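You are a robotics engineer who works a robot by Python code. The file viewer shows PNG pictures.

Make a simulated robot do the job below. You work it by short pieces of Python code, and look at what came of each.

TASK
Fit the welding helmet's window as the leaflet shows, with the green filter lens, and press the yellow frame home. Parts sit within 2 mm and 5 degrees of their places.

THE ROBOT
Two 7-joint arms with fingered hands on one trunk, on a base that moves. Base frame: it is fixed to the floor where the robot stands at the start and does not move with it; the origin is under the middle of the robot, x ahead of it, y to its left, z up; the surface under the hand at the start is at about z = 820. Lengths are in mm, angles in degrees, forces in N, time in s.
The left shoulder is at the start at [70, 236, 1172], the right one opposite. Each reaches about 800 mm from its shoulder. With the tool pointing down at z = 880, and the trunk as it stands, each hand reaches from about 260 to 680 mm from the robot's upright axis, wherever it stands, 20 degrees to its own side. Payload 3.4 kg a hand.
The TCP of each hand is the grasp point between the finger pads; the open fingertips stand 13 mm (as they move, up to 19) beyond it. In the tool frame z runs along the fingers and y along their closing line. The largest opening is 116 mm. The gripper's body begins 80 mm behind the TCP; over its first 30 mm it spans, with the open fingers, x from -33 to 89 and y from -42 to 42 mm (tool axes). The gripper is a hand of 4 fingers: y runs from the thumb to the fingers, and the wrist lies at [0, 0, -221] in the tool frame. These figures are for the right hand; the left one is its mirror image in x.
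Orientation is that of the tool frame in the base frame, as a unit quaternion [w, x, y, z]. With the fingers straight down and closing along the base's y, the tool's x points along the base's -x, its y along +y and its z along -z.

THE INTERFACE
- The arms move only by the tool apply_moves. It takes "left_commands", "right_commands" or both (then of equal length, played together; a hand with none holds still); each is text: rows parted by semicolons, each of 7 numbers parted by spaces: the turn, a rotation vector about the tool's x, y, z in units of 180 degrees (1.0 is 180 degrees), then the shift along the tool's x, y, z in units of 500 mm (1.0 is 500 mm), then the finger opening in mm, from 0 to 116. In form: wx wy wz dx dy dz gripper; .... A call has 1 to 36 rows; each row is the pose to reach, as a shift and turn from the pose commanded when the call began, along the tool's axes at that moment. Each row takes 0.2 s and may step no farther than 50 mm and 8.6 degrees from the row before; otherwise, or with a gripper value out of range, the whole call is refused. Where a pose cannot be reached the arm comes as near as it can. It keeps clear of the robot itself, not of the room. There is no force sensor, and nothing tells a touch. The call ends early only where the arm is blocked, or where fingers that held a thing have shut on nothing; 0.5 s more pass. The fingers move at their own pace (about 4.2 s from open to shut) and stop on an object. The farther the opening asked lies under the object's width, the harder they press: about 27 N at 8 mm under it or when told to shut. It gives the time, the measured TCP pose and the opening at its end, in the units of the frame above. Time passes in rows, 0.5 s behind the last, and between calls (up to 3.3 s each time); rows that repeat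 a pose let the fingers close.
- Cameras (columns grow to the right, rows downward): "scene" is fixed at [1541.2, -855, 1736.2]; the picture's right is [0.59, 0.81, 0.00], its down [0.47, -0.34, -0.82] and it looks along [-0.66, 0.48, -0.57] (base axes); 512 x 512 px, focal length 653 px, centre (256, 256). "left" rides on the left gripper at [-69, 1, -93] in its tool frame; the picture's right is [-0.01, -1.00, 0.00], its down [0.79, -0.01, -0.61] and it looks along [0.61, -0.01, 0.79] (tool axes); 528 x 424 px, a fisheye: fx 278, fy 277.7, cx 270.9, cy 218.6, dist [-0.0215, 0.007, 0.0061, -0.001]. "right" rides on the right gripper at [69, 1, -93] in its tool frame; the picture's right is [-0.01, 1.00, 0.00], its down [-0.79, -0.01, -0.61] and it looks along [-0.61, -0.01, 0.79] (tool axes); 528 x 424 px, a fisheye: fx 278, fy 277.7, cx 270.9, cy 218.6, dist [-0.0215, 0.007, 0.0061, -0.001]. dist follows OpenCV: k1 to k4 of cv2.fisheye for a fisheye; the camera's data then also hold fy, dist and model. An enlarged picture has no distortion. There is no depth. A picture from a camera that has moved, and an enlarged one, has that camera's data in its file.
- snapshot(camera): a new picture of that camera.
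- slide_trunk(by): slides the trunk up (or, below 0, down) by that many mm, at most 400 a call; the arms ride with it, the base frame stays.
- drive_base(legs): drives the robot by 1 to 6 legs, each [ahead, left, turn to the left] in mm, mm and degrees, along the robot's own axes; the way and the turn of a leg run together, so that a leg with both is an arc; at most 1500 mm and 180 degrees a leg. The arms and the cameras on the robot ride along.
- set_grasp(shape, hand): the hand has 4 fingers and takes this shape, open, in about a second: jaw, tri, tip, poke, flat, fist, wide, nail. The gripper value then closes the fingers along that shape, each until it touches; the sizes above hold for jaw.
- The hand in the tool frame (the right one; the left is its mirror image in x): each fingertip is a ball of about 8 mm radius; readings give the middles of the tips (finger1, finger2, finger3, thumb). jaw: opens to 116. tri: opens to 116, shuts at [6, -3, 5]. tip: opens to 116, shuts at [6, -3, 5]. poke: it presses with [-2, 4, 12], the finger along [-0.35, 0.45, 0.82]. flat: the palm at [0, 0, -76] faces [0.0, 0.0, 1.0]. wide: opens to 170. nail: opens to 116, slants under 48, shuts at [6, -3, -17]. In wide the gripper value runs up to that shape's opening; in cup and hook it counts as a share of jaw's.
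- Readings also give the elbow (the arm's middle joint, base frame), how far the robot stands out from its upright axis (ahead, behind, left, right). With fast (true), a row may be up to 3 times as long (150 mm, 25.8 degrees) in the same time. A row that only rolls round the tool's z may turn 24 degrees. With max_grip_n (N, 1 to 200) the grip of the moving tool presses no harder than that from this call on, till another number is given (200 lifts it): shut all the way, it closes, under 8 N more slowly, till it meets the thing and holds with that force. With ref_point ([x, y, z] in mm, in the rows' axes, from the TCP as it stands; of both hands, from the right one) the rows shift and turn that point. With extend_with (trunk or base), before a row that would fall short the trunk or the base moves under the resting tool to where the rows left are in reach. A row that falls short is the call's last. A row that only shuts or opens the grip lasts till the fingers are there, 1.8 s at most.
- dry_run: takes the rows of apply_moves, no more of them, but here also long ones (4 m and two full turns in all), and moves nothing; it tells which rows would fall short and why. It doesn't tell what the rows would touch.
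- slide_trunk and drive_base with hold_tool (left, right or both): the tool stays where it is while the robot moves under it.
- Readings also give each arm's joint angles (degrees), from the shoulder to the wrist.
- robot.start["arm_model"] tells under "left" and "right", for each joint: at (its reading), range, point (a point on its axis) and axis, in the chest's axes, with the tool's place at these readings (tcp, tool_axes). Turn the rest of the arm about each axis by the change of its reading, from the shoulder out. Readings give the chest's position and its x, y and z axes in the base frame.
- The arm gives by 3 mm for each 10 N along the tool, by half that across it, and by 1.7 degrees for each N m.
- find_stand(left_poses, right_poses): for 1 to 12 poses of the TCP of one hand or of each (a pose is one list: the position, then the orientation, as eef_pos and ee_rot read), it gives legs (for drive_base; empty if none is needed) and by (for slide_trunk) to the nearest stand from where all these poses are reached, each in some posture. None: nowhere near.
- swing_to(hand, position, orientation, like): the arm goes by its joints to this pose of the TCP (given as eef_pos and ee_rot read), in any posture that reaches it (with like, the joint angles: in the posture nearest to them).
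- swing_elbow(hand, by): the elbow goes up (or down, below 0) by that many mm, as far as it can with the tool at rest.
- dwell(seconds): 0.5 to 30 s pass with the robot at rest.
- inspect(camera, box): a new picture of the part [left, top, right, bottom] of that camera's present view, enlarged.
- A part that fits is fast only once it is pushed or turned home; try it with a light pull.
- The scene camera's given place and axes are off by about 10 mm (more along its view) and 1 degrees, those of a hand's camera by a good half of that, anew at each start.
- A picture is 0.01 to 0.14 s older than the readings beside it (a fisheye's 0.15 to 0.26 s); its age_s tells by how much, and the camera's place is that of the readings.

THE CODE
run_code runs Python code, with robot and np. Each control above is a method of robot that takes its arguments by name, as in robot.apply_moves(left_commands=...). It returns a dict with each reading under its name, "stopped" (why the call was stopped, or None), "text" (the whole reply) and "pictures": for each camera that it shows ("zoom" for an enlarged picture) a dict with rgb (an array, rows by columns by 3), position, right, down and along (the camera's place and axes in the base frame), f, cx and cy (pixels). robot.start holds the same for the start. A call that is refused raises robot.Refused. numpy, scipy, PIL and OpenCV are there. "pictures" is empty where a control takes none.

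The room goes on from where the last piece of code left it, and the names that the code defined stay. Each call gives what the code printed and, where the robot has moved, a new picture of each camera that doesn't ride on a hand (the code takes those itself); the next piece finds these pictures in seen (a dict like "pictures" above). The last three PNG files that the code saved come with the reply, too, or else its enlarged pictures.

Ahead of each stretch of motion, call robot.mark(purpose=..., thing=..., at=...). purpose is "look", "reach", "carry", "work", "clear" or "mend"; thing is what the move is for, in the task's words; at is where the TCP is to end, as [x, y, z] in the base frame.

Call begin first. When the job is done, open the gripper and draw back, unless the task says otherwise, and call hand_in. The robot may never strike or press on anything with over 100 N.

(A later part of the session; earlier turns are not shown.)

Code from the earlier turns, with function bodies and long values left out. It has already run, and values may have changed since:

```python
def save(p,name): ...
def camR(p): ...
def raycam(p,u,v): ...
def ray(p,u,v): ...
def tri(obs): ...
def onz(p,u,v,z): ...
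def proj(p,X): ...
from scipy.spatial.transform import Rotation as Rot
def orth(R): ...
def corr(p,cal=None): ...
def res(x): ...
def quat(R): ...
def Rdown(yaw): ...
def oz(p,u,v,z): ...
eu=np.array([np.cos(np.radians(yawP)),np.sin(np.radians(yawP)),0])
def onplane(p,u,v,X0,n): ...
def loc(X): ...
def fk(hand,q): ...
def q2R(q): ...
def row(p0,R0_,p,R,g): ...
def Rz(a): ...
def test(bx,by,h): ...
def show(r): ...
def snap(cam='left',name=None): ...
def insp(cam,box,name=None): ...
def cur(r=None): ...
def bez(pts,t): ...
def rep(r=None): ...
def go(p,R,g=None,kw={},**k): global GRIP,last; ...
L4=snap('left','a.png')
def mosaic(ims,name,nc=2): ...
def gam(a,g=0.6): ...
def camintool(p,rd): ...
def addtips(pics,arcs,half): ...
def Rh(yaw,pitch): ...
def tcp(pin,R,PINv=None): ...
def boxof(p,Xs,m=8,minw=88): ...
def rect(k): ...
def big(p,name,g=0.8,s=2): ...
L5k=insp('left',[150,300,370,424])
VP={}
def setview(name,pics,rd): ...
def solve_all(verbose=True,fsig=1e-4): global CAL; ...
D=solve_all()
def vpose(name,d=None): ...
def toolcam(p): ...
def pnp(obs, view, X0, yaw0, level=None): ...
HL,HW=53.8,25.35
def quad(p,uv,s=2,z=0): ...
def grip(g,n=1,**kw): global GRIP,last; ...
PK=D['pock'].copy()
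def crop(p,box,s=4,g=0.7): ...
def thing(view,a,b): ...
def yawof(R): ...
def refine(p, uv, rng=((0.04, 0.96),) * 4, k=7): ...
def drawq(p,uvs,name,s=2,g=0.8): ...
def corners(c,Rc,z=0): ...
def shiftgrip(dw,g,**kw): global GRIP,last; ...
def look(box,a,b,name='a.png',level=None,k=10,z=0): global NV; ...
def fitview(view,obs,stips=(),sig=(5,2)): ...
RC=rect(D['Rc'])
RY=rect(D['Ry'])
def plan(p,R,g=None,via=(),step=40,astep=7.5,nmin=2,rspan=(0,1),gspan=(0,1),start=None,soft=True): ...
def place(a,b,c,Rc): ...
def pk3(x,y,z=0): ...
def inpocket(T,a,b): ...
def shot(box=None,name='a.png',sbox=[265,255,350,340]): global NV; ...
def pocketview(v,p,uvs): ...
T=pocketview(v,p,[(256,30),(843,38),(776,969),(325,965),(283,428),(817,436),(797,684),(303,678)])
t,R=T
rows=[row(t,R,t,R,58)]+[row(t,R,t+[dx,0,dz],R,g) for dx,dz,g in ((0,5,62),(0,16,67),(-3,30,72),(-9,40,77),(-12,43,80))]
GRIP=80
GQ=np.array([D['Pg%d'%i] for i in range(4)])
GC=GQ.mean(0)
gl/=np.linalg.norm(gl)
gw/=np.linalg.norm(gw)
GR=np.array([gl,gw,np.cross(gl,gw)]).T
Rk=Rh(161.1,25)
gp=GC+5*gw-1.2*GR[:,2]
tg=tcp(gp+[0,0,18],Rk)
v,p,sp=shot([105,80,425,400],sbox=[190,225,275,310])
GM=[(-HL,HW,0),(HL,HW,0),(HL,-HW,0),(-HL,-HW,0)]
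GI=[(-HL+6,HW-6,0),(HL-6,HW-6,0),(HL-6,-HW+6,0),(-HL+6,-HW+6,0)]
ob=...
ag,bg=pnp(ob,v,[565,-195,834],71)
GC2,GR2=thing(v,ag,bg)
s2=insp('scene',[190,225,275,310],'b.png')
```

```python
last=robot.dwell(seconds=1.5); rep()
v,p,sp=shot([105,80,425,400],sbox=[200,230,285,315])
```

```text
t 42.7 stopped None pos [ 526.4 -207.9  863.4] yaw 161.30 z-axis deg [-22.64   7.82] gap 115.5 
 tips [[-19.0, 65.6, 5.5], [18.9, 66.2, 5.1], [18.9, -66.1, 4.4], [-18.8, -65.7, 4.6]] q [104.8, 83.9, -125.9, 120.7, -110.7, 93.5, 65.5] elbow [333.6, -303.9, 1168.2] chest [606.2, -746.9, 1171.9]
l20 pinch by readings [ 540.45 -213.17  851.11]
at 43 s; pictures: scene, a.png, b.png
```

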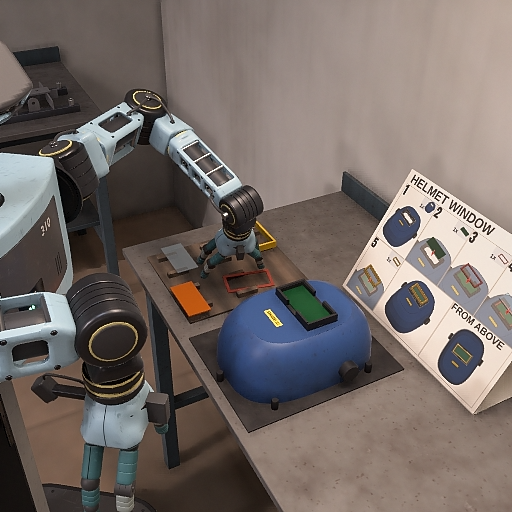

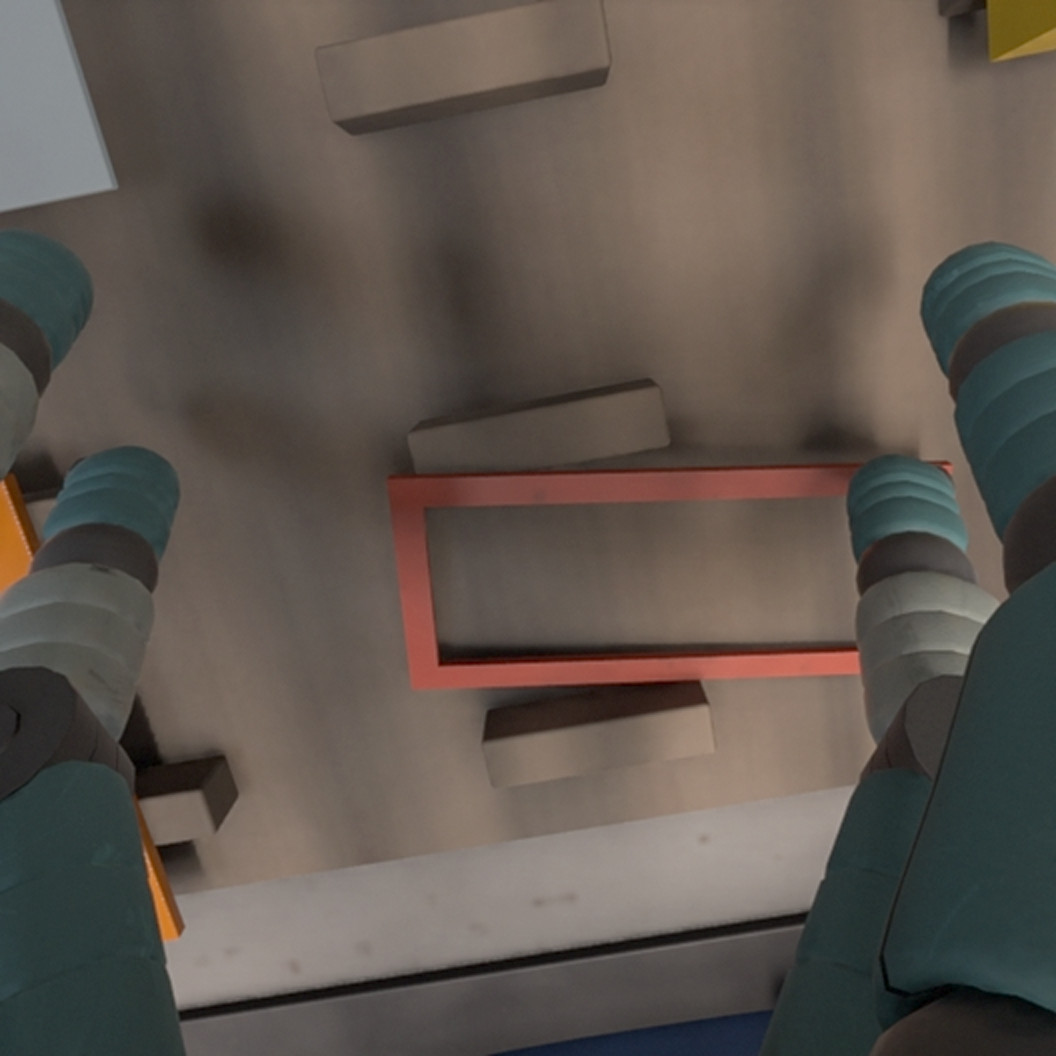

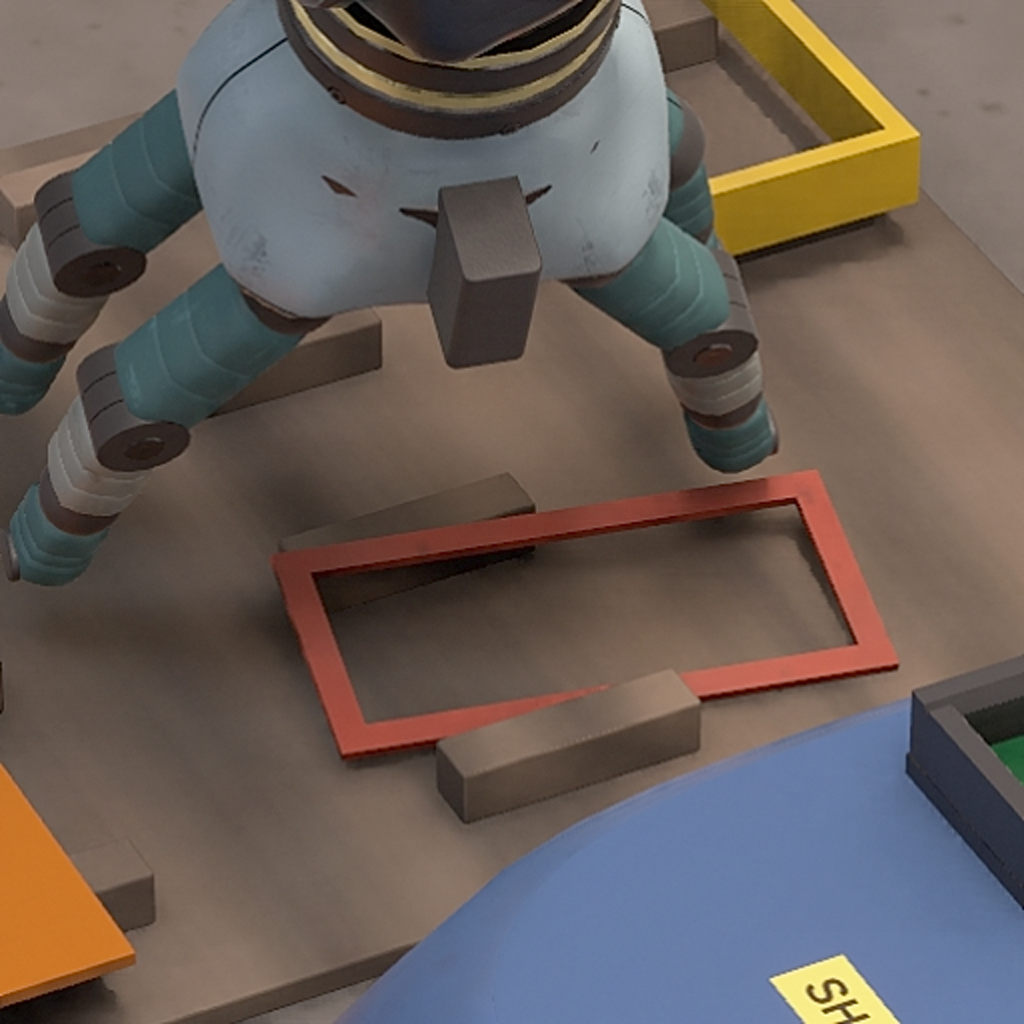

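```python
ob=[(sp,q[0]/2,q[1]/2,m) for q,m in zip([(272,555),(817,470),(900,664),(342,755)],GM)]+[(p,q[0]/2,q[1]/2,m) for q,m in [((388,480),GM[0]),((952,465),GM[1]),((412,689),GM[3]),((424,508),GI[0]),((439,665),GI[3])]]
ag,bg=pnp(ob,v,[565,-195,834],71)
GC2,GR2=thing(v,ag,bg);print(GC2,GR2,[GC2+GR2@m for m in GM])
_=pnp(ob[4:],v,[565,-195,834],71)
_=pnp(ob[:4],v,[565,-195,834],71)
print('static check',2*proj(corr(p),RC[2]),2*proj(corr(p),RY[3]-[0,0,16]),2*proj(corr(sp),RY[2]))
print('helmet near side', oz(L4,265,10,880),oz(L4,297,12,870), oz(L4,130,30,840),oz(L4,355,20,840))
print('mat edge',oz(L5k,250,476,823))
```

```text
pose [ 572.63 -191.49  833.63   10.68    1.9    72.75] +- [0.1  0.09 0.12 0.29 0.14 0.11] rms 2.13 pinch in thing [-30.8   26.93  11.67]
[ 572.63 -191.49  833.63] [[ 0.3  -0.94  0.19]
 [ 0.95  0.3  -0.02]
 [-0.03  0.19  0.98]] [array([ 532.94, -235.31,  840.11]), array([ 564.83, -132.6 ,  836.54]), array([ 612.32, -147.68,  827.16]), array([ 580.43, -250.38,  830.72])]
pose [ 572.15 -191.79  833.62   11.56    2.96   72.55] +- [0.22 0.24 0.3  0.87 0.96 0.25] rms 0.36 pinch in thing [-30.76  26.54  10.82]
pose [ 575.85 -192.87  836.37   10.9     1.69   72.67] +- [2.43 1.67 2.27 0.39 0.28 0.29] rms 0.30 pinch in thing [-30.34  29.87   8.35]
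static check [119.7  191.65] [1000.81   65.14] [920.62 134.26]
helmet near side [ 704.87 -203.53  880.  ] [ 707.94 -180.22  870.  ] [ 688.32 -327.63  840.  ] [ 714.11 -127.32  840.  ]
mat edge [ 671.91 -246.24  823.  ]
at 43 s; pictures: none, as the robot has not moved
```

```python
gp=GC2+16.5*GR2[:,1]; gp[2]=834.8
Rk=Rot.from_rotvec(np.radians(1.0)*np.array([-0.955,0.297,0])).as_matrix()@Rh(162.7,25)
print([gp+Rk@[0,s,0] for s in (66,-66)])
tg=tcp(gp,Rk)
robot.mark(purpose='reach',thing='red gasket',at=[float(x) for x in tg])
r=go(tg,Rk,start=VP[v],via=[tg+[0,0,24],tg+[0,0,24],tg+[0,0,16]],step=10)
boxk=[105,80,425,400]
v,p,sp=shot(boxk,sbox=[205,230,290,315])
print([2*proj(corr(p),GC2+GR2@m) for m in GM])
```

```text
[array([ 537.55, -249.59,  835.95]), array([ 576.8 , -123.58,  833.65])]
10 rows
t 45.6 stopped None pos [ 544.8 -181.2  846.6] yaw 162.36 z-axis deg [-23.53   6.55] gap 115.5 
 tips [[-19.0, 65.6, 5.5], [18.9, 66.2, 5.1], [18.9, -66.1, 4.4], [-18.8, -65.7, 4.6]] q [101.1, 76.0, -125.0, 110.6, -106.9, 89.4, 64.8] elbow [365.7, -287.8, 1171.0] chest [606.3, -746.7, 1171.9]
l21 pinch by readings [ 558.48 -186.55  833.89]
[array([170.04, 447.11]), array([840.59, 451.83]), array([791.68, 691.77]), array([226.35, 693.03])]
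at 46 s; pictures: scene, a.png, b.png
```

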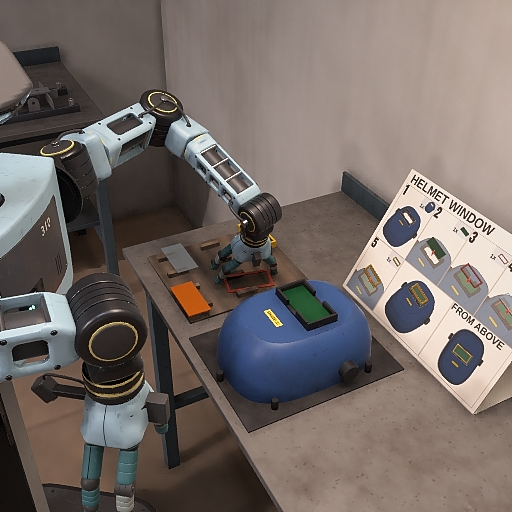

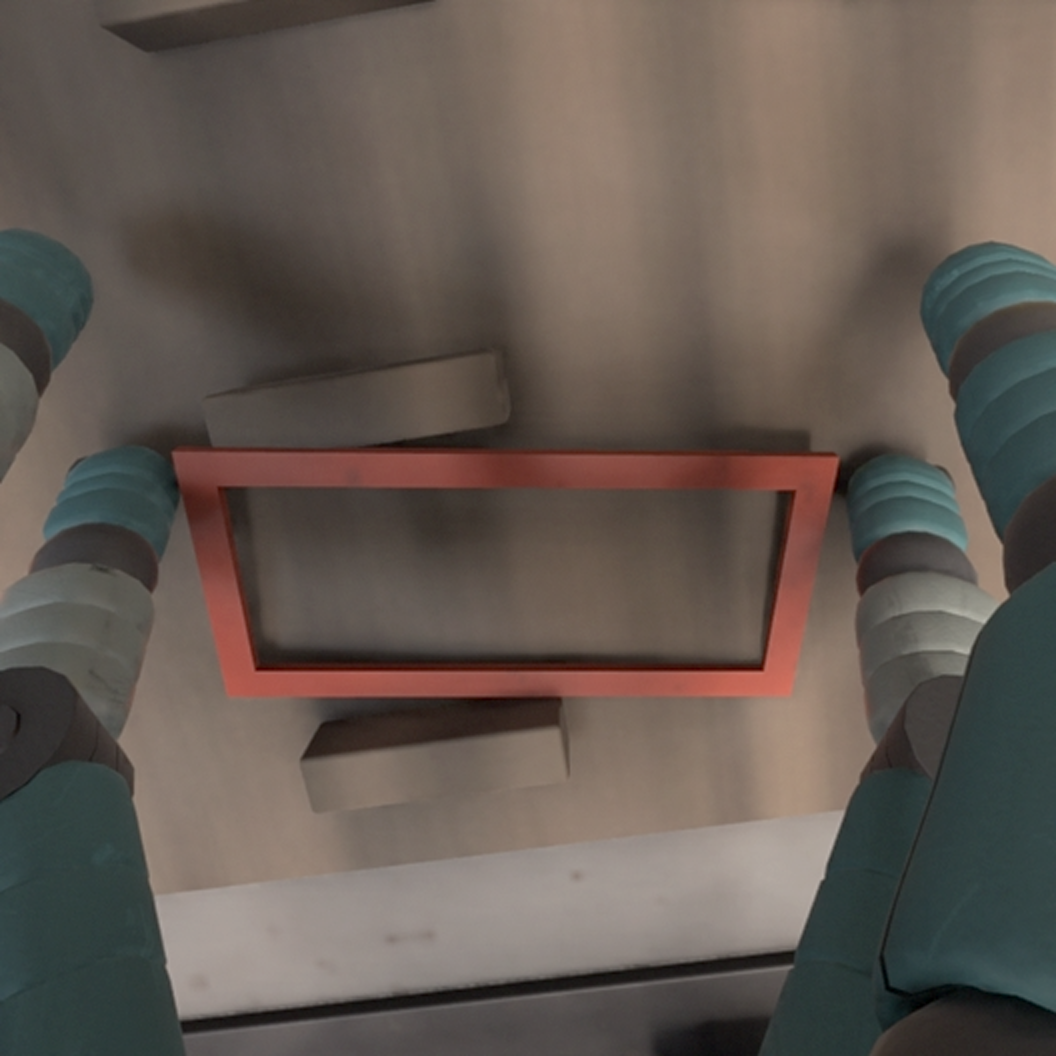

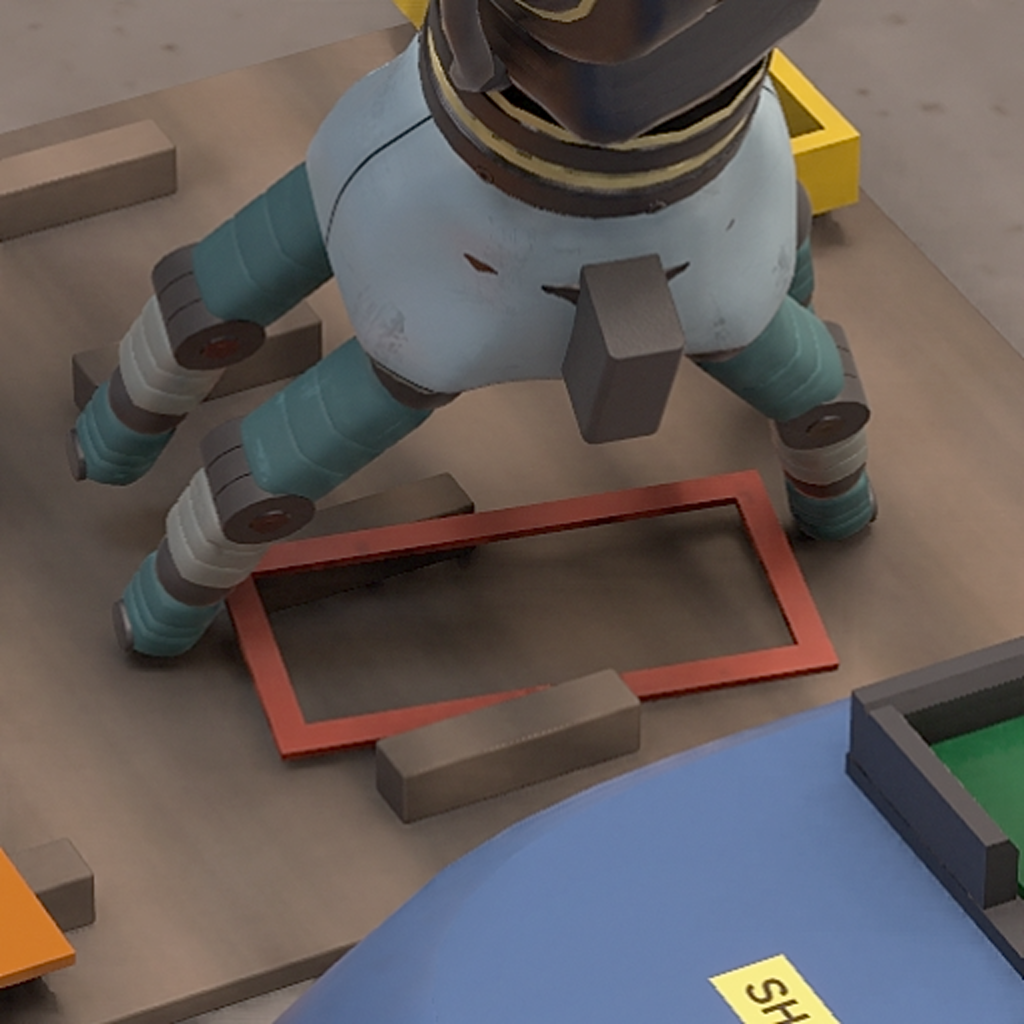

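```python
def gobs(p,outer,inner=None):
    ob=[(p,q[0]/2,q[1]/2,m) for q,m in zip(outer,GM) if q is not None]
    if inner: ob+=[(p,q[0]/2,q[1]/2,m) for q,m in zip(inner,GI) if q is not None]
    return ob
ag,bg=pnp(gobs(p,[(172,451),(839,456),(792,695),(227,696)],[(218,487),(796,491),(763,670),(255,671)]),v,GC2,72)
tips=[bg.T@(np.array([19,s,4.7])-ag) for s in (66,-66)];print(tips)
if max(tips[0][2],tips[1][2])<-0.5:
    shiftgrip(-0.8*GR2[:,0]*(tips[0][0]+tips[1][0])/2,101.5,max_grip_n=6)
    v,p,sp=shot(boxk,sbox=[205,230,290,315])
```

```text
pose [ 573.53 -191.78  833.19   10.63    1.91   72.71] +- [0.1  0.13 0.15 0.27 0.31 0.13] rms 0.73 pinch in thing [ 0.49 15.78 -2.23]
[array([-65.49,  15.5 ,  -3.44]), array([66.48, 16.06, -1.01])]
t 46.8 stopped None pos [ 545.1 -181.3  846.8] yaw 162.37 z-axis deg [-23.54   6.67] gap 103.4 
 tips [[-19.3, 49.5, 8.1], [19.0, 60.4, 4.7], [19.8, -60.2, 5.3], [-18.5, -52.3, 7.9]] q [101.1, 76.0, -125.0, 110.7, -106.9, 89.4, 64.8] elbow [365.7, -287.8, 1171.0] chest [606.4, -746.8, 1171.9]
l22 pinch by readings [ 558.78 -186.64  834.1 ]
at 47 s; pictures: scene, a.png, b.png
```

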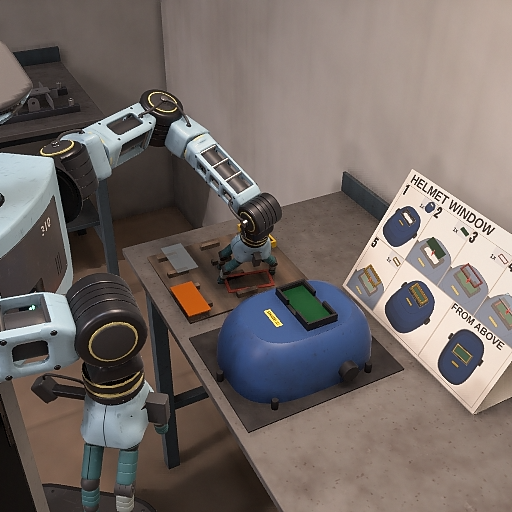

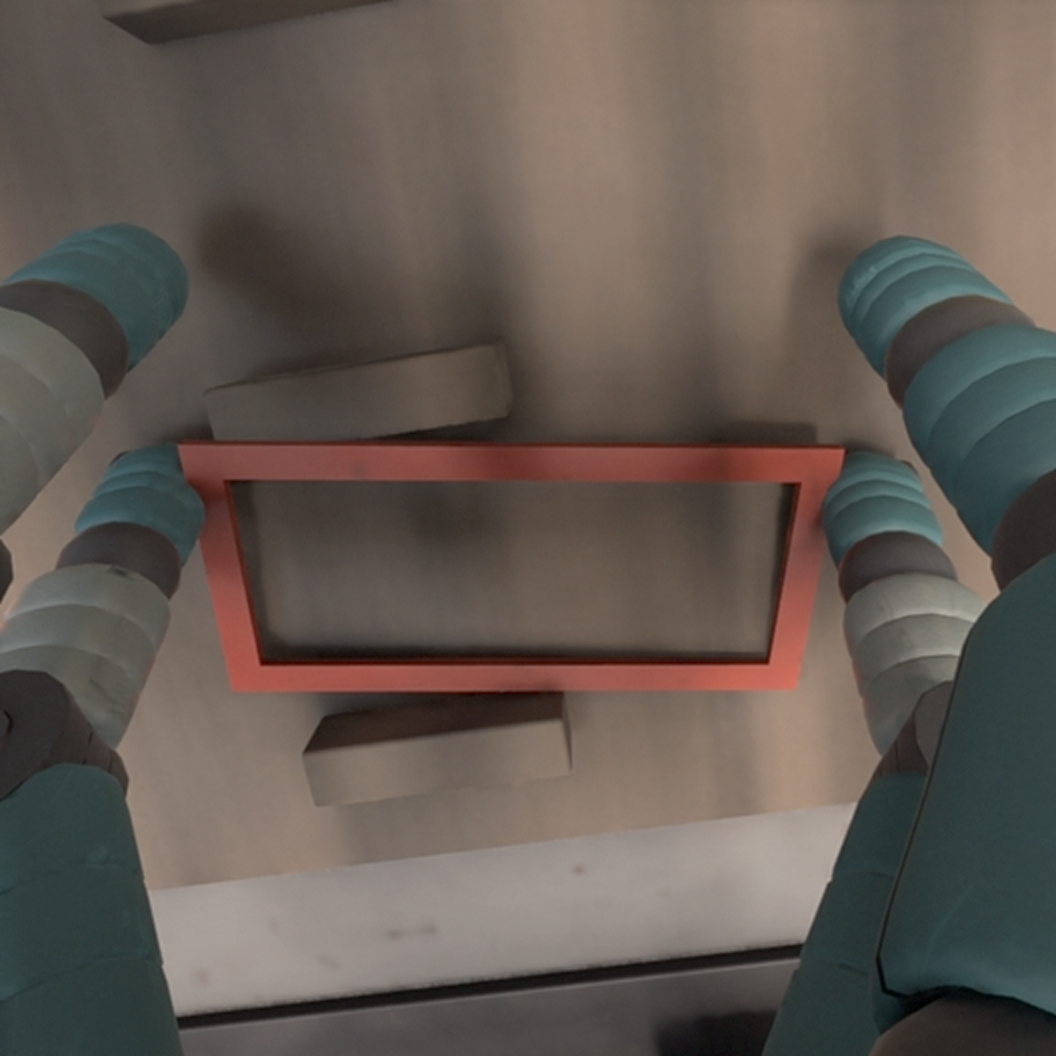

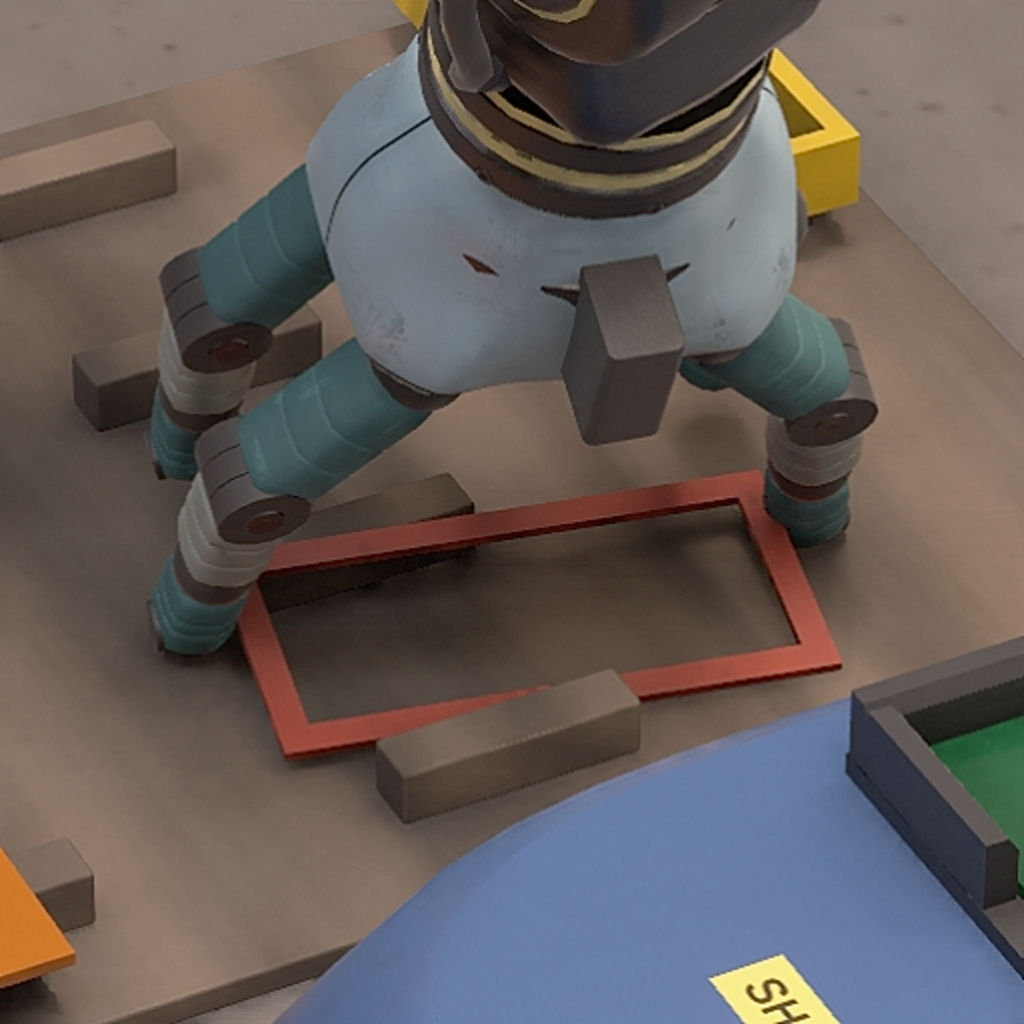

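```python
robot.mark(purpose='carry',thing='red gasket',at=[812.,-190.,970.])
t,R=VP[v]
r=go(t+[-3.5,1,24],R,start=VP[v],via=[t+[-2.5,0.7,5]],step=9)
v,p,sp=shot(boxk,sbox=[205,225,290,310])
```

```text
5 rows
t 48.4 stopped None pos [ 540.3 -180.8  871.4] yaw 162.36 z-axis deg [-23.53   6.55] gap 100.8 
 tips [[-18.7, 59.0, 4.4], [18.3, 60.4, 4.5], [18.6, -61.8, 4.5], [-18.7, -59.0, 5.5]] q [103.5, 78.7, -123.0, 112.7, -106.4, 93.5, 63.1] elbow [355.1, -289.3, 1174.1] chest [606.3, -746.7, 1171.9]
l23 pinch by readings [ 554.63 -185.4   858.3 ]
at 48 s; pictures: scene, a.png, b.png
```

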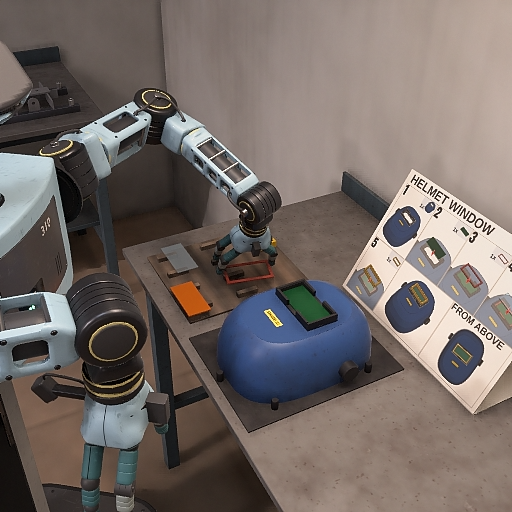

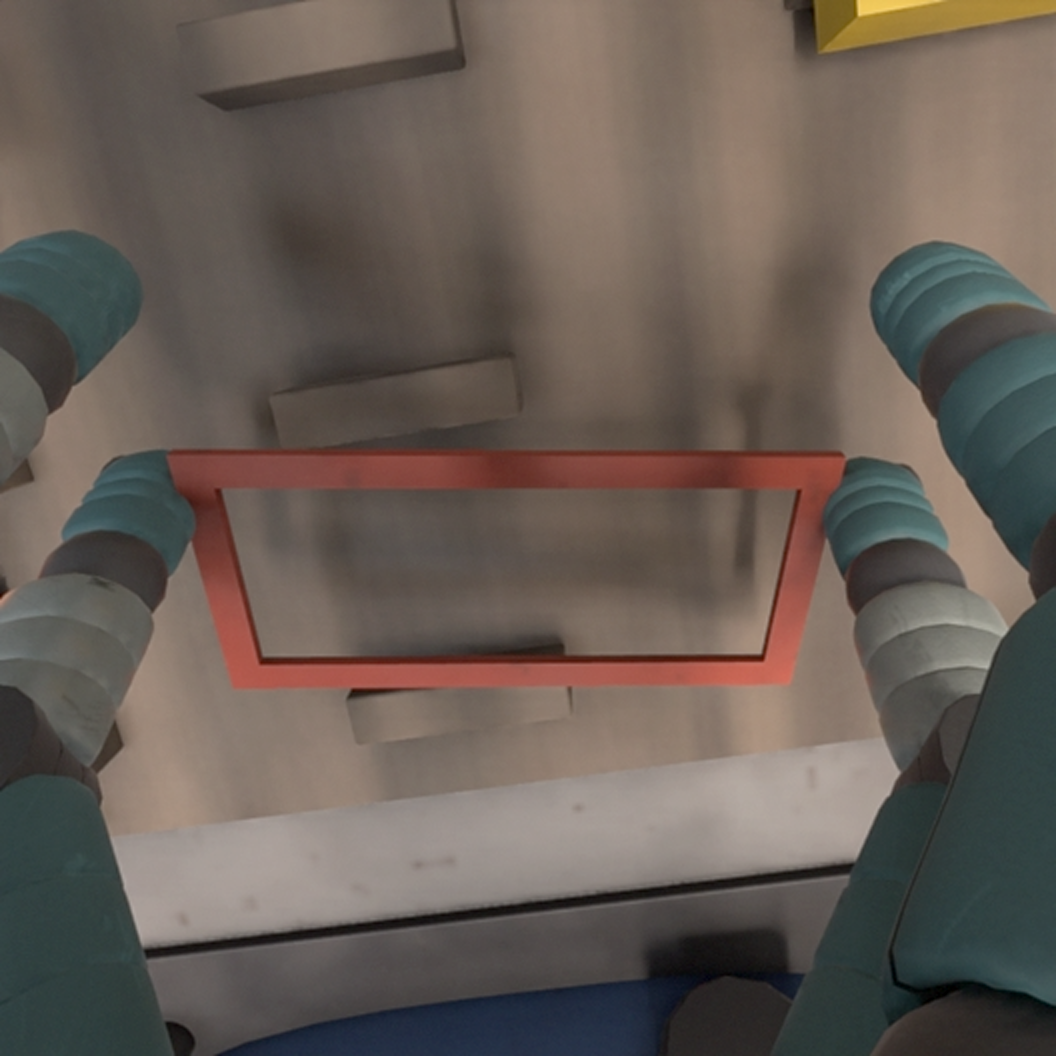

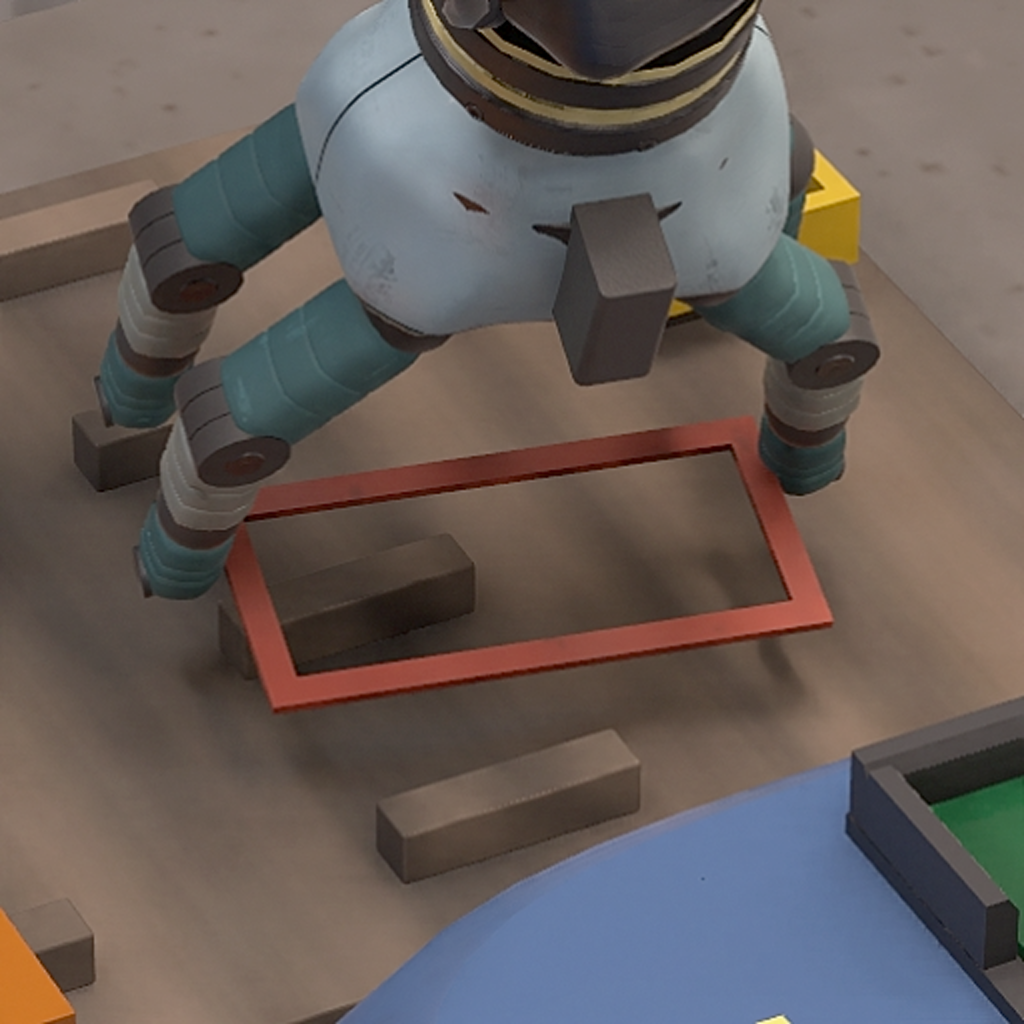

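```python
ag,bg=pnp(gobs(p,[(167,452),(847,457),(792,684),(233,688)],[(216,488),(802,490),(763,661),(260,662)]),v,GC2+[0,0,22],72)
print([bg.T@(np.array([19,s,4.7])-ag) for s in (54,-54)])
def Rx(a): return Rot.from_euler('x',a,degrees=True).as_matrix()
tg,Rt=place(ag,bg,pk3(0,-0.5,18),Rz(PK[3])@Rx(21))
t=VP[v][0]
rows,out=plan(tg,Rt,start=VP[v],via=[t+[0,0,150],tg+[-55,3,50]],step=30,astep=7.5,rspan=(0.05,0.97))
print(np.array([o[0]+o[1]@ag for o in out]))
d=robot.dry_run(left_commands=rows)['text'];print(d)
if d.startswith('every'):
    robot.mark(purpose='carry',thing='red gasket',at=[float(x) for x in tg-[0,0,14]])
    last=robot.apply_moves(left_commands=rows);rep()
    v,p,sp=shot(boxk)
```

```text
pose [ 569.13 -189.96  857.73   14.74    2.02   72.79] +- [0.1  0.13 0.15 0.25 0.3  0.12] rms 0.94 pinch in thing [ 0.05 14.84 -3.31]
[array([-53.93,  14.59,  -4.44]), array([54.04, 15.09, -2.18])]
[[ 569.28 -189.97  864.6 ]
 [ 570.56 -190.5   879.23]
 [ 574.85 -193.4   900.98]
 [ 586.05 -197.28  927.1 ]
 [ 602.89 -201.19  949.22]
 [ 623.76 -205.01  966.68]
 [ 647.11 -208.62  979.64]
 [ 671.87 -211.94  988.59]
 [ 697.35 -214.88  993.92]
 [ 723.13 -217.41  995.87]
 [ 748.86 -219.5   994.38]
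 [ 774.1  -221.11  988.93]
 [ 792.52 -222.    981.24]
 [ 803.84 -222.45  973.91]
 [ 809.26 -222.74  969.7 ]
 [ 809.99 -222.78  969.04]]
every row is in reach
left fingertips at the last pose, as now bent (base frame): [[758.0, -168.0, 990.0], [753.0, -200.0, 972.0], [872.0, -217.0, 974.0], [874.0, -184.0, 993.0]]
t 52.8 stopped None pos [ 814.2 -194.5  984.4] yaw 82.81 z-axis deg [ 5.06 29.22] gap 101.5 
 tips [[-18.7, 59.0, 4.4], [18.3, 60.4, 4.5], [18.8, -60.0, 4.4], [-18.7, -59.0, 5.5]] q [107.4, 47.7, -109.4, 110.1, -112.5, 83.9, 11.3] elbow [495.6, -262.0, 1224.0] chest [608.2, -746.3, 1171.1]
l24 pinch by readings [ 812.3  -208.44  971.12]
at 53 s; pictures: scene, a.png, b.png
```

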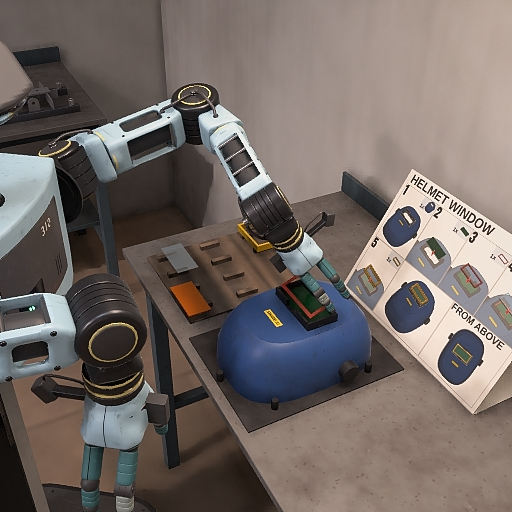

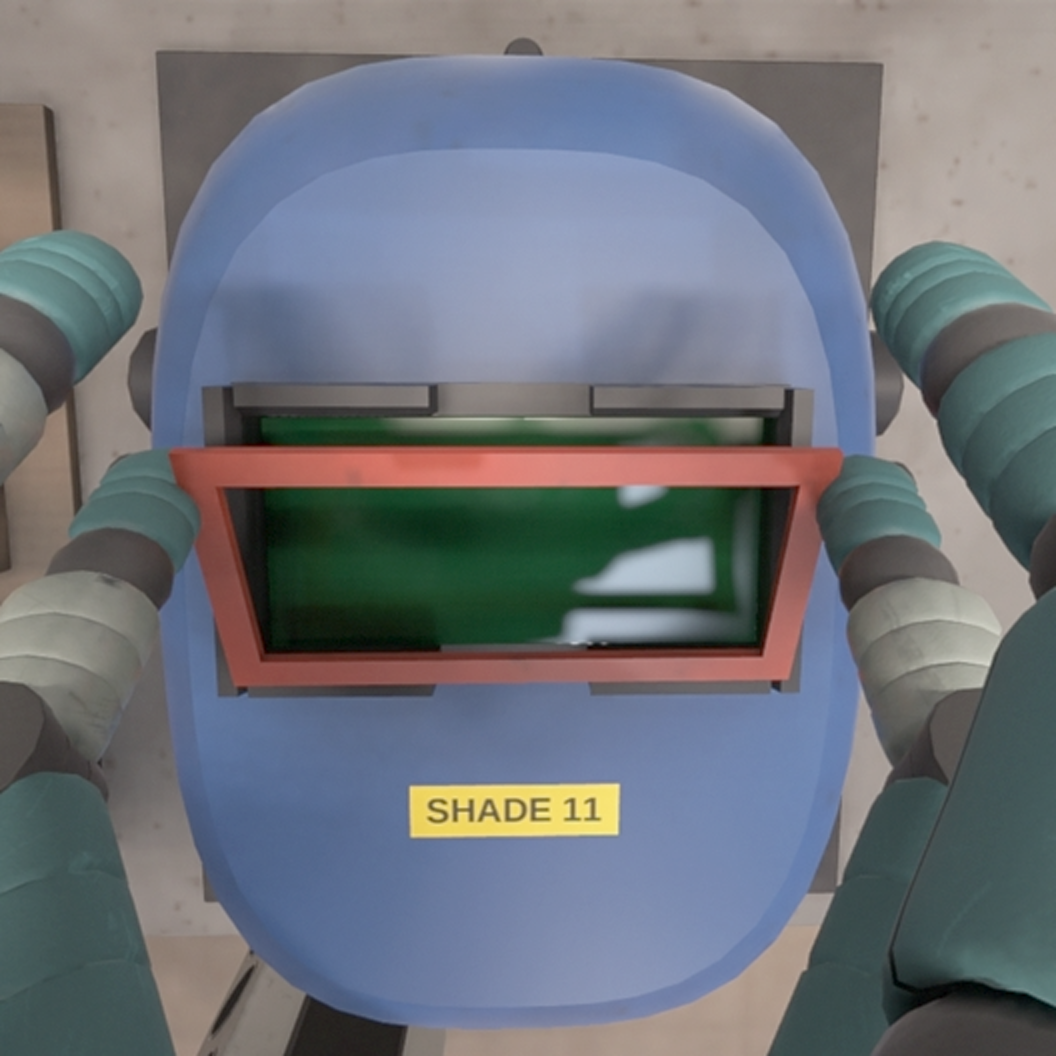

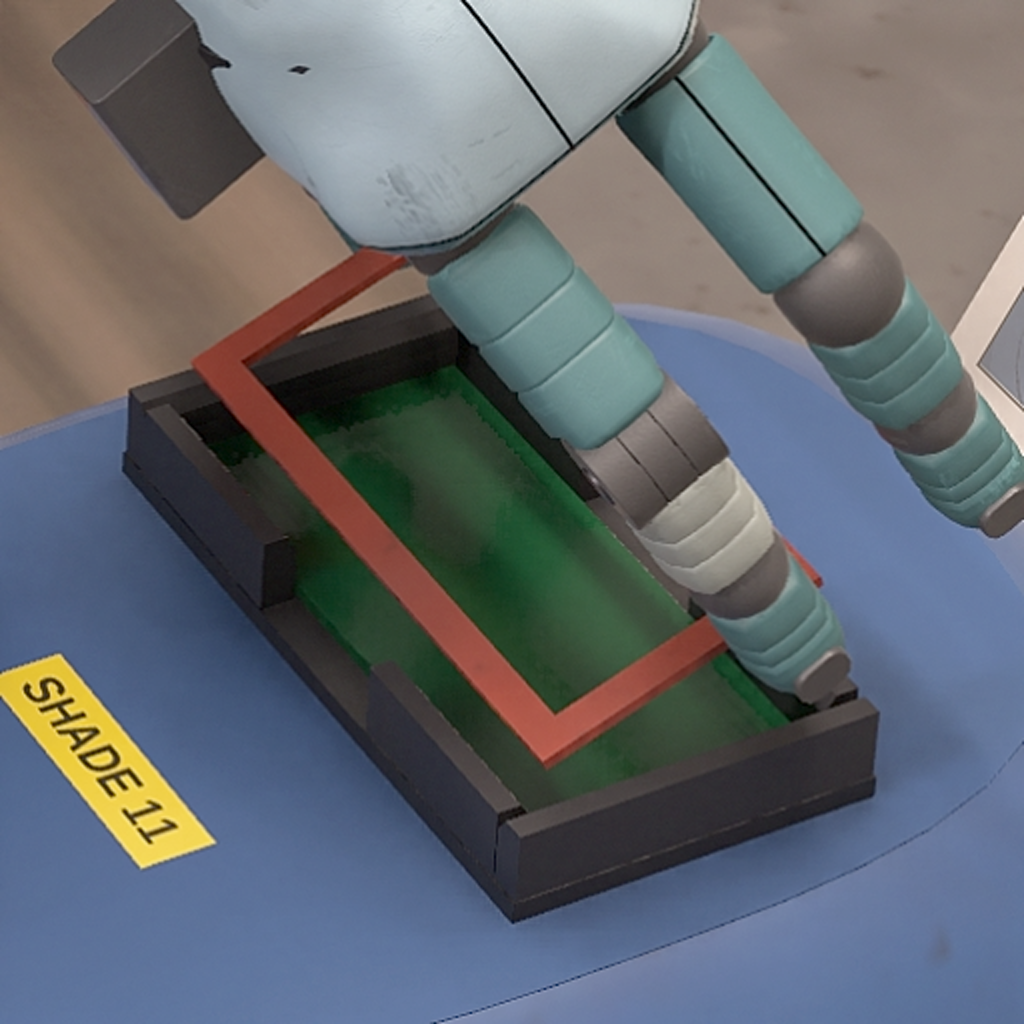

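```python
ag,bg=pnp(gobs(p,[(169,450),(842,451),(792,680),(235,686)],[(218,487),(799,486),(762,656),(262,660)]),v,pk3(0,0,18),-7.5)
T=pocketview(v,p,[(219,696),(202,387),(813,389),(799,692),(432,695),(428,387),(594,388),(590,694)])
inpocket(T,ag,bg)
def ploc(X): return Rz(PK[3]).T@(X-PK[:3])
print('corners',[ploc(T[0]+T[1]@(ag+bg@m)) for m in GM])
print('tips',[ploc(T[0]+T[1]@[19,s,4.7]) for s in (60.3,-60.3)])
print('scene',[2*proj(corr(sp),T[0]+T[1]@(ag+bg@m)) for m in GM],'seen (824,580) (547,762) (191,360)')
```

```text
pose [ 810.12 -223.    968.1    20.25   -0.14   -7.37] +- [0.13 0.09 0.16 0.26 0.31 0.1 ] rms 1.23 pinch in thing [ 0.3  14.85 -2.27]
l24 pinch [ 813.09 -208.82  972.07] offset [ 0.8  -0.38  0.95 -0.03  0.08  0.  ] +- [0.19 0.18 0.3  0.26 0.23 0.12] rms 0.26
in pocket frame: centre [ 0.99 -0.97 18.02] rot [20.21 -0.07  0.15]
corners [array([-52.89,  22.68,  26.72]), array([54.71, 22.96, 26.84]), array([ 54.86, -24.62,   9.33]), array([-52.74, -24.9 ,   9.2 ])]
tips [array([-59.04,  14.17,  19.88]), array([61.53, 13.33, 22.18])]
scene [array([455.81, 190.27]), array([823.  , 571.01]), array([546.07, 753.02]), array([193.64, 358.57])] seen (824,580) (547,762) (191,360)
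at 53 s; pictures: none, as the robot has not moved
```

```python
Rgk=Rz(PK[3])@Rx(25.5); Rt=Rgk@bg.T
low=Rz(PK[3]).T@Rgk@[0,-HW,0]; tipl=Rz(PK[3]).T@Rt@(np.array([19,60.3,4.7])-ag)
cen=pk3(0,-24.7-low[1],9.3-tipl[2]); print(ploc(cen),ploc(cen)+low)
tg=cen-Rt@ag
r=go(tg,Rt,start=T,step=5,nmin=5)
v,p,sp=shot(boxk)
```

```text
[ 0.   -1.82  5.97] [  0.   -24.7   -4.94]
5 rows
t 54.0 stopped None pos [ 812.2 -196.5  977.3] yaw 82.94 z-axis deg [ 5.51 33.36] gap 100.9 
 tips [[-18.7, 59.0, 4.4], [18.3, 60.4, 4.5], [19.0, -58.5, 4.3], [-18.7, -59.0, 5.5]] q [106.7, 47.2, -111.5, 113.5, -119.1, 84.7, 16.4] elbow [498.2, -261.2, 1220.3] chest [608.3, -746.3, 1171.1]
l25 pinch by readings [ 810.78 -209.01  962.03]
at 54 s; pictures: scene, a.png, b.png
```

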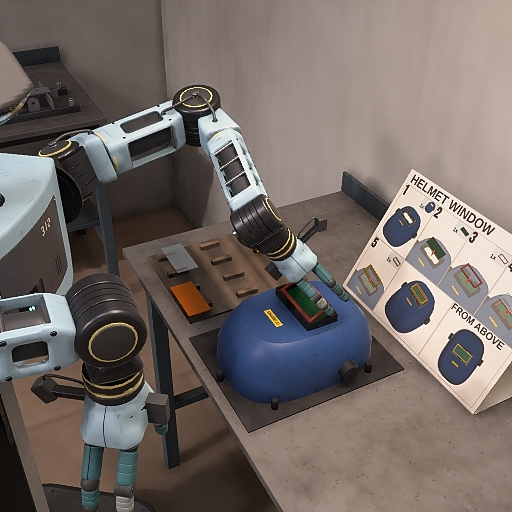

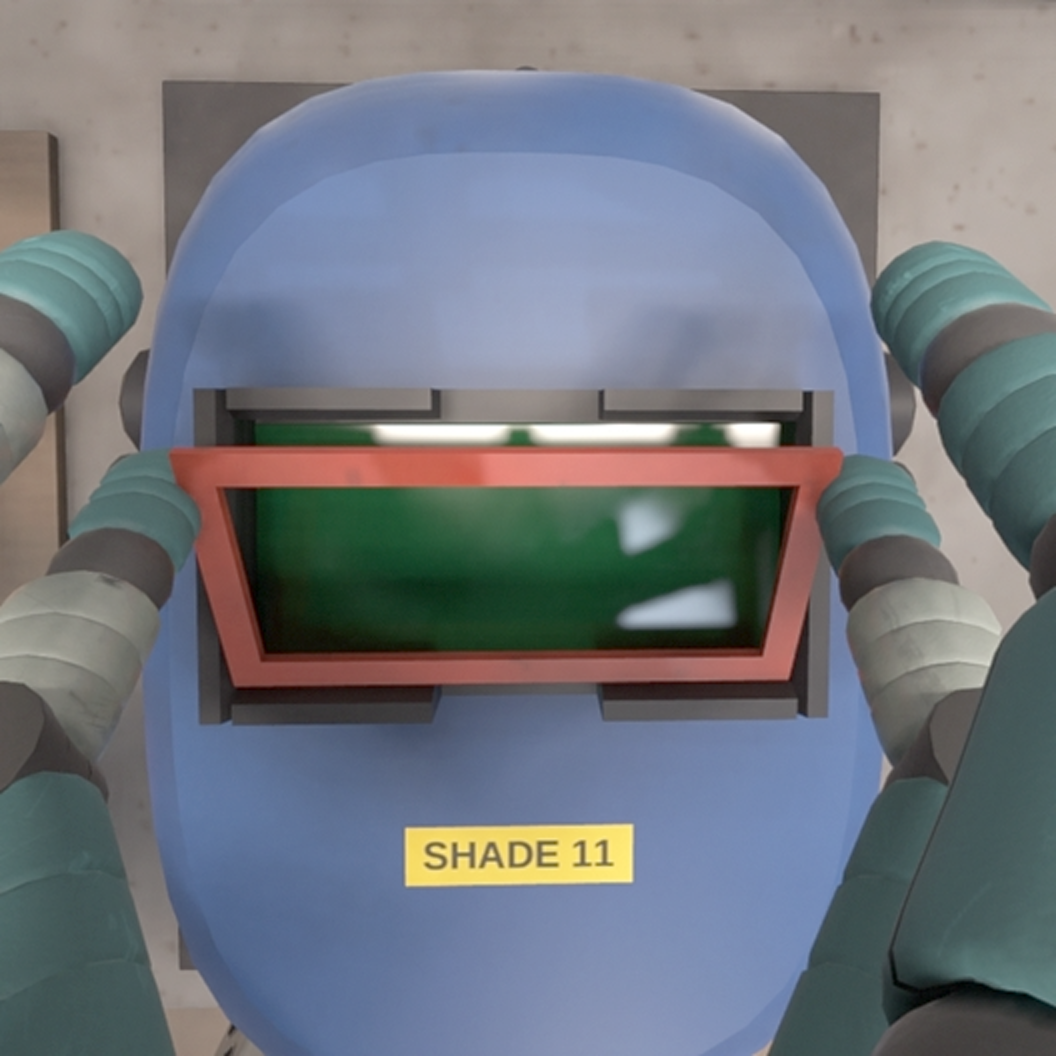

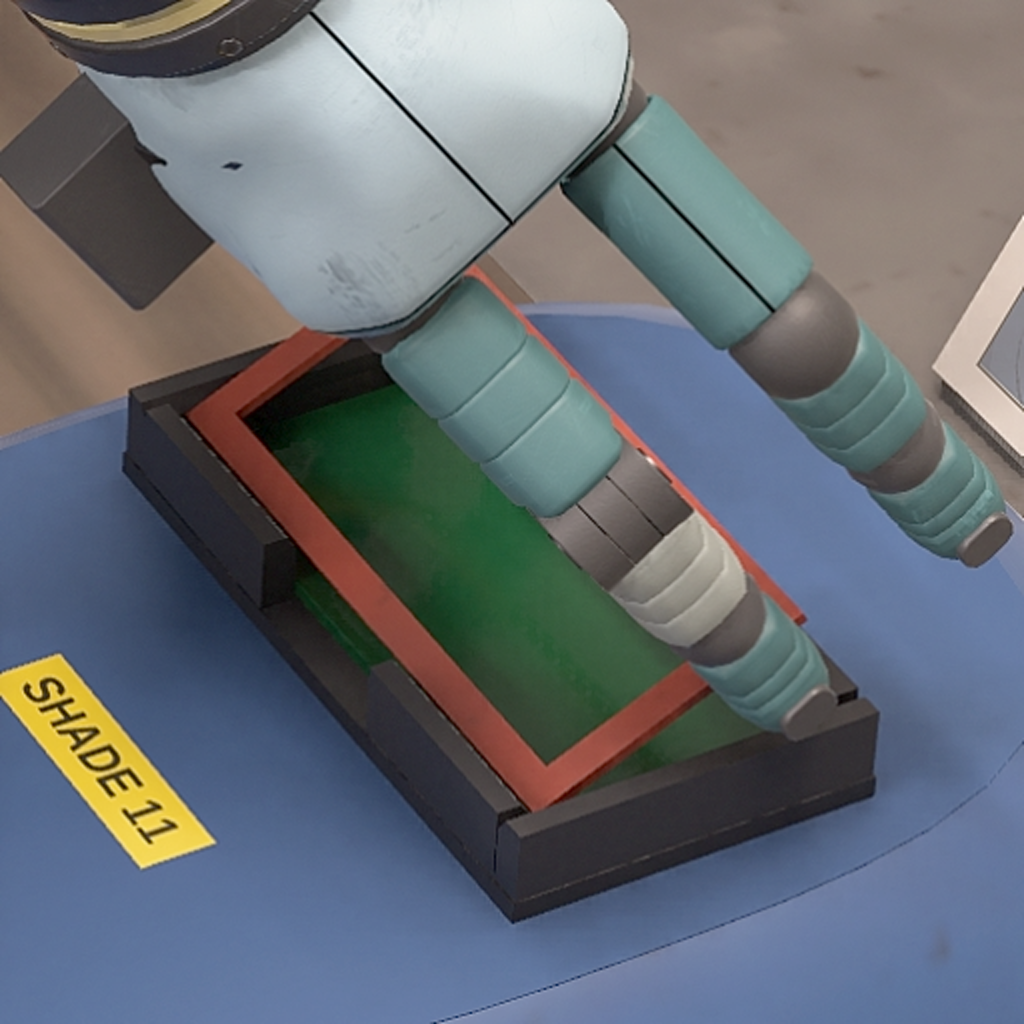

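```python
T=pocketview(v,p,[(200,725),(193,389),(834,391),(827,717),(432,722),(431,389),(604,390),(604,720)])
inpocket(T,ag,bg)
print('corners',[ploc(T[0]+T[1]@(ag+bg@m)) for m in GM])
print('tips',[ploc(T[0]+T[1]@[19,s,4.7]) for s in (60.3,-60.3)])
print('scene',[2*proj(corr(sp),T[0]+T[1]@(ag+bg@m)) for m in GM],'seen (807,617) (535,811) (187,415)')
```

```text
l25 pinch [ 811.36 -209.75  964.94] offset [ 0.59 -0.73  2.91 -0.38 -0.08 -0.15] +- [0.16 0.15 0.27 0.26 0.22 0.11] rms 0.60
in pocket frame: centre [-0.62 -1.82  9.69] rot [24.94 -0.28  0.06]
corners [array([-54.49,  21.11,  20.12]), array([53.11, 21.22, 20.64]), array([ 53.26, -24.75,  -0.74]), array([-54.34, -24.86,  -1.26])]
tips [array([-60.63,  13.21,  12.58]), array([59.93, 12.  , 15.22])]
scene [array([440.2 , 220.41]), array([804.26, 600.05]), array([535.85, 797.99]), array([186.86, 404.57])] seen (807,617) (535,811) (187,415)
at 54 s; pictures: none, as the robot has not moved
```

```python
t,R=cur(); dw=np.array([0,0,-2.0])+0.3*eu
last=robot.apply_moves(left_commands=';'.join([row(t,R,t+dw*0.7,R,GRIP),row(t,R,t+dw,R,GRIP)]));rep()
robot.mark(purpose='clear',thing='red gasket',at=[float(x) for x in t+[-10,0,35]])
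grip(116)
v,p,sp=shot(boxk)
```

```text
t 54.9 stopped None pos [ 812.3 -196.   974.1] yaw 82.84 z-axis deg [ 5.54 33.5 ] gap 100.9 
 tips [[-18.7, 59.0, 4.4], [18.3, 60.4, 4.5], [19.0, -58.5, 4.3], [-18.7, -59.0, 5.5]] q [106.4, 47.1, -111.7, 113.4, -119.4, 84.6, 16.6] elbow [497.9, -259.4, 1219.3] chest [608.2, -746.3, 1171.1]
t 56.0 stopped None pos [ 812.6 -197.1  975.6] yaw 82.62 z-axis deg [ 5.51 33.43] gap 115.5 
 tips [[-19.0, 65.5, 5.4], [19.3, 60.6, 8.3], [18.6, -61.8, 7.9], [-19.3, -66.6, 5.5]] q [106.5, 46.9, -111.6, 113.3, -119.2, 84.8, 16.6] elbow [498.6, -258.8, 1219.5] chest [608.4, -746.8, 1171.1]
l26 pinch by readings [ 811.06 -210.38  960.68]
at 56 s; pictures: scene, a.png, b.png
```

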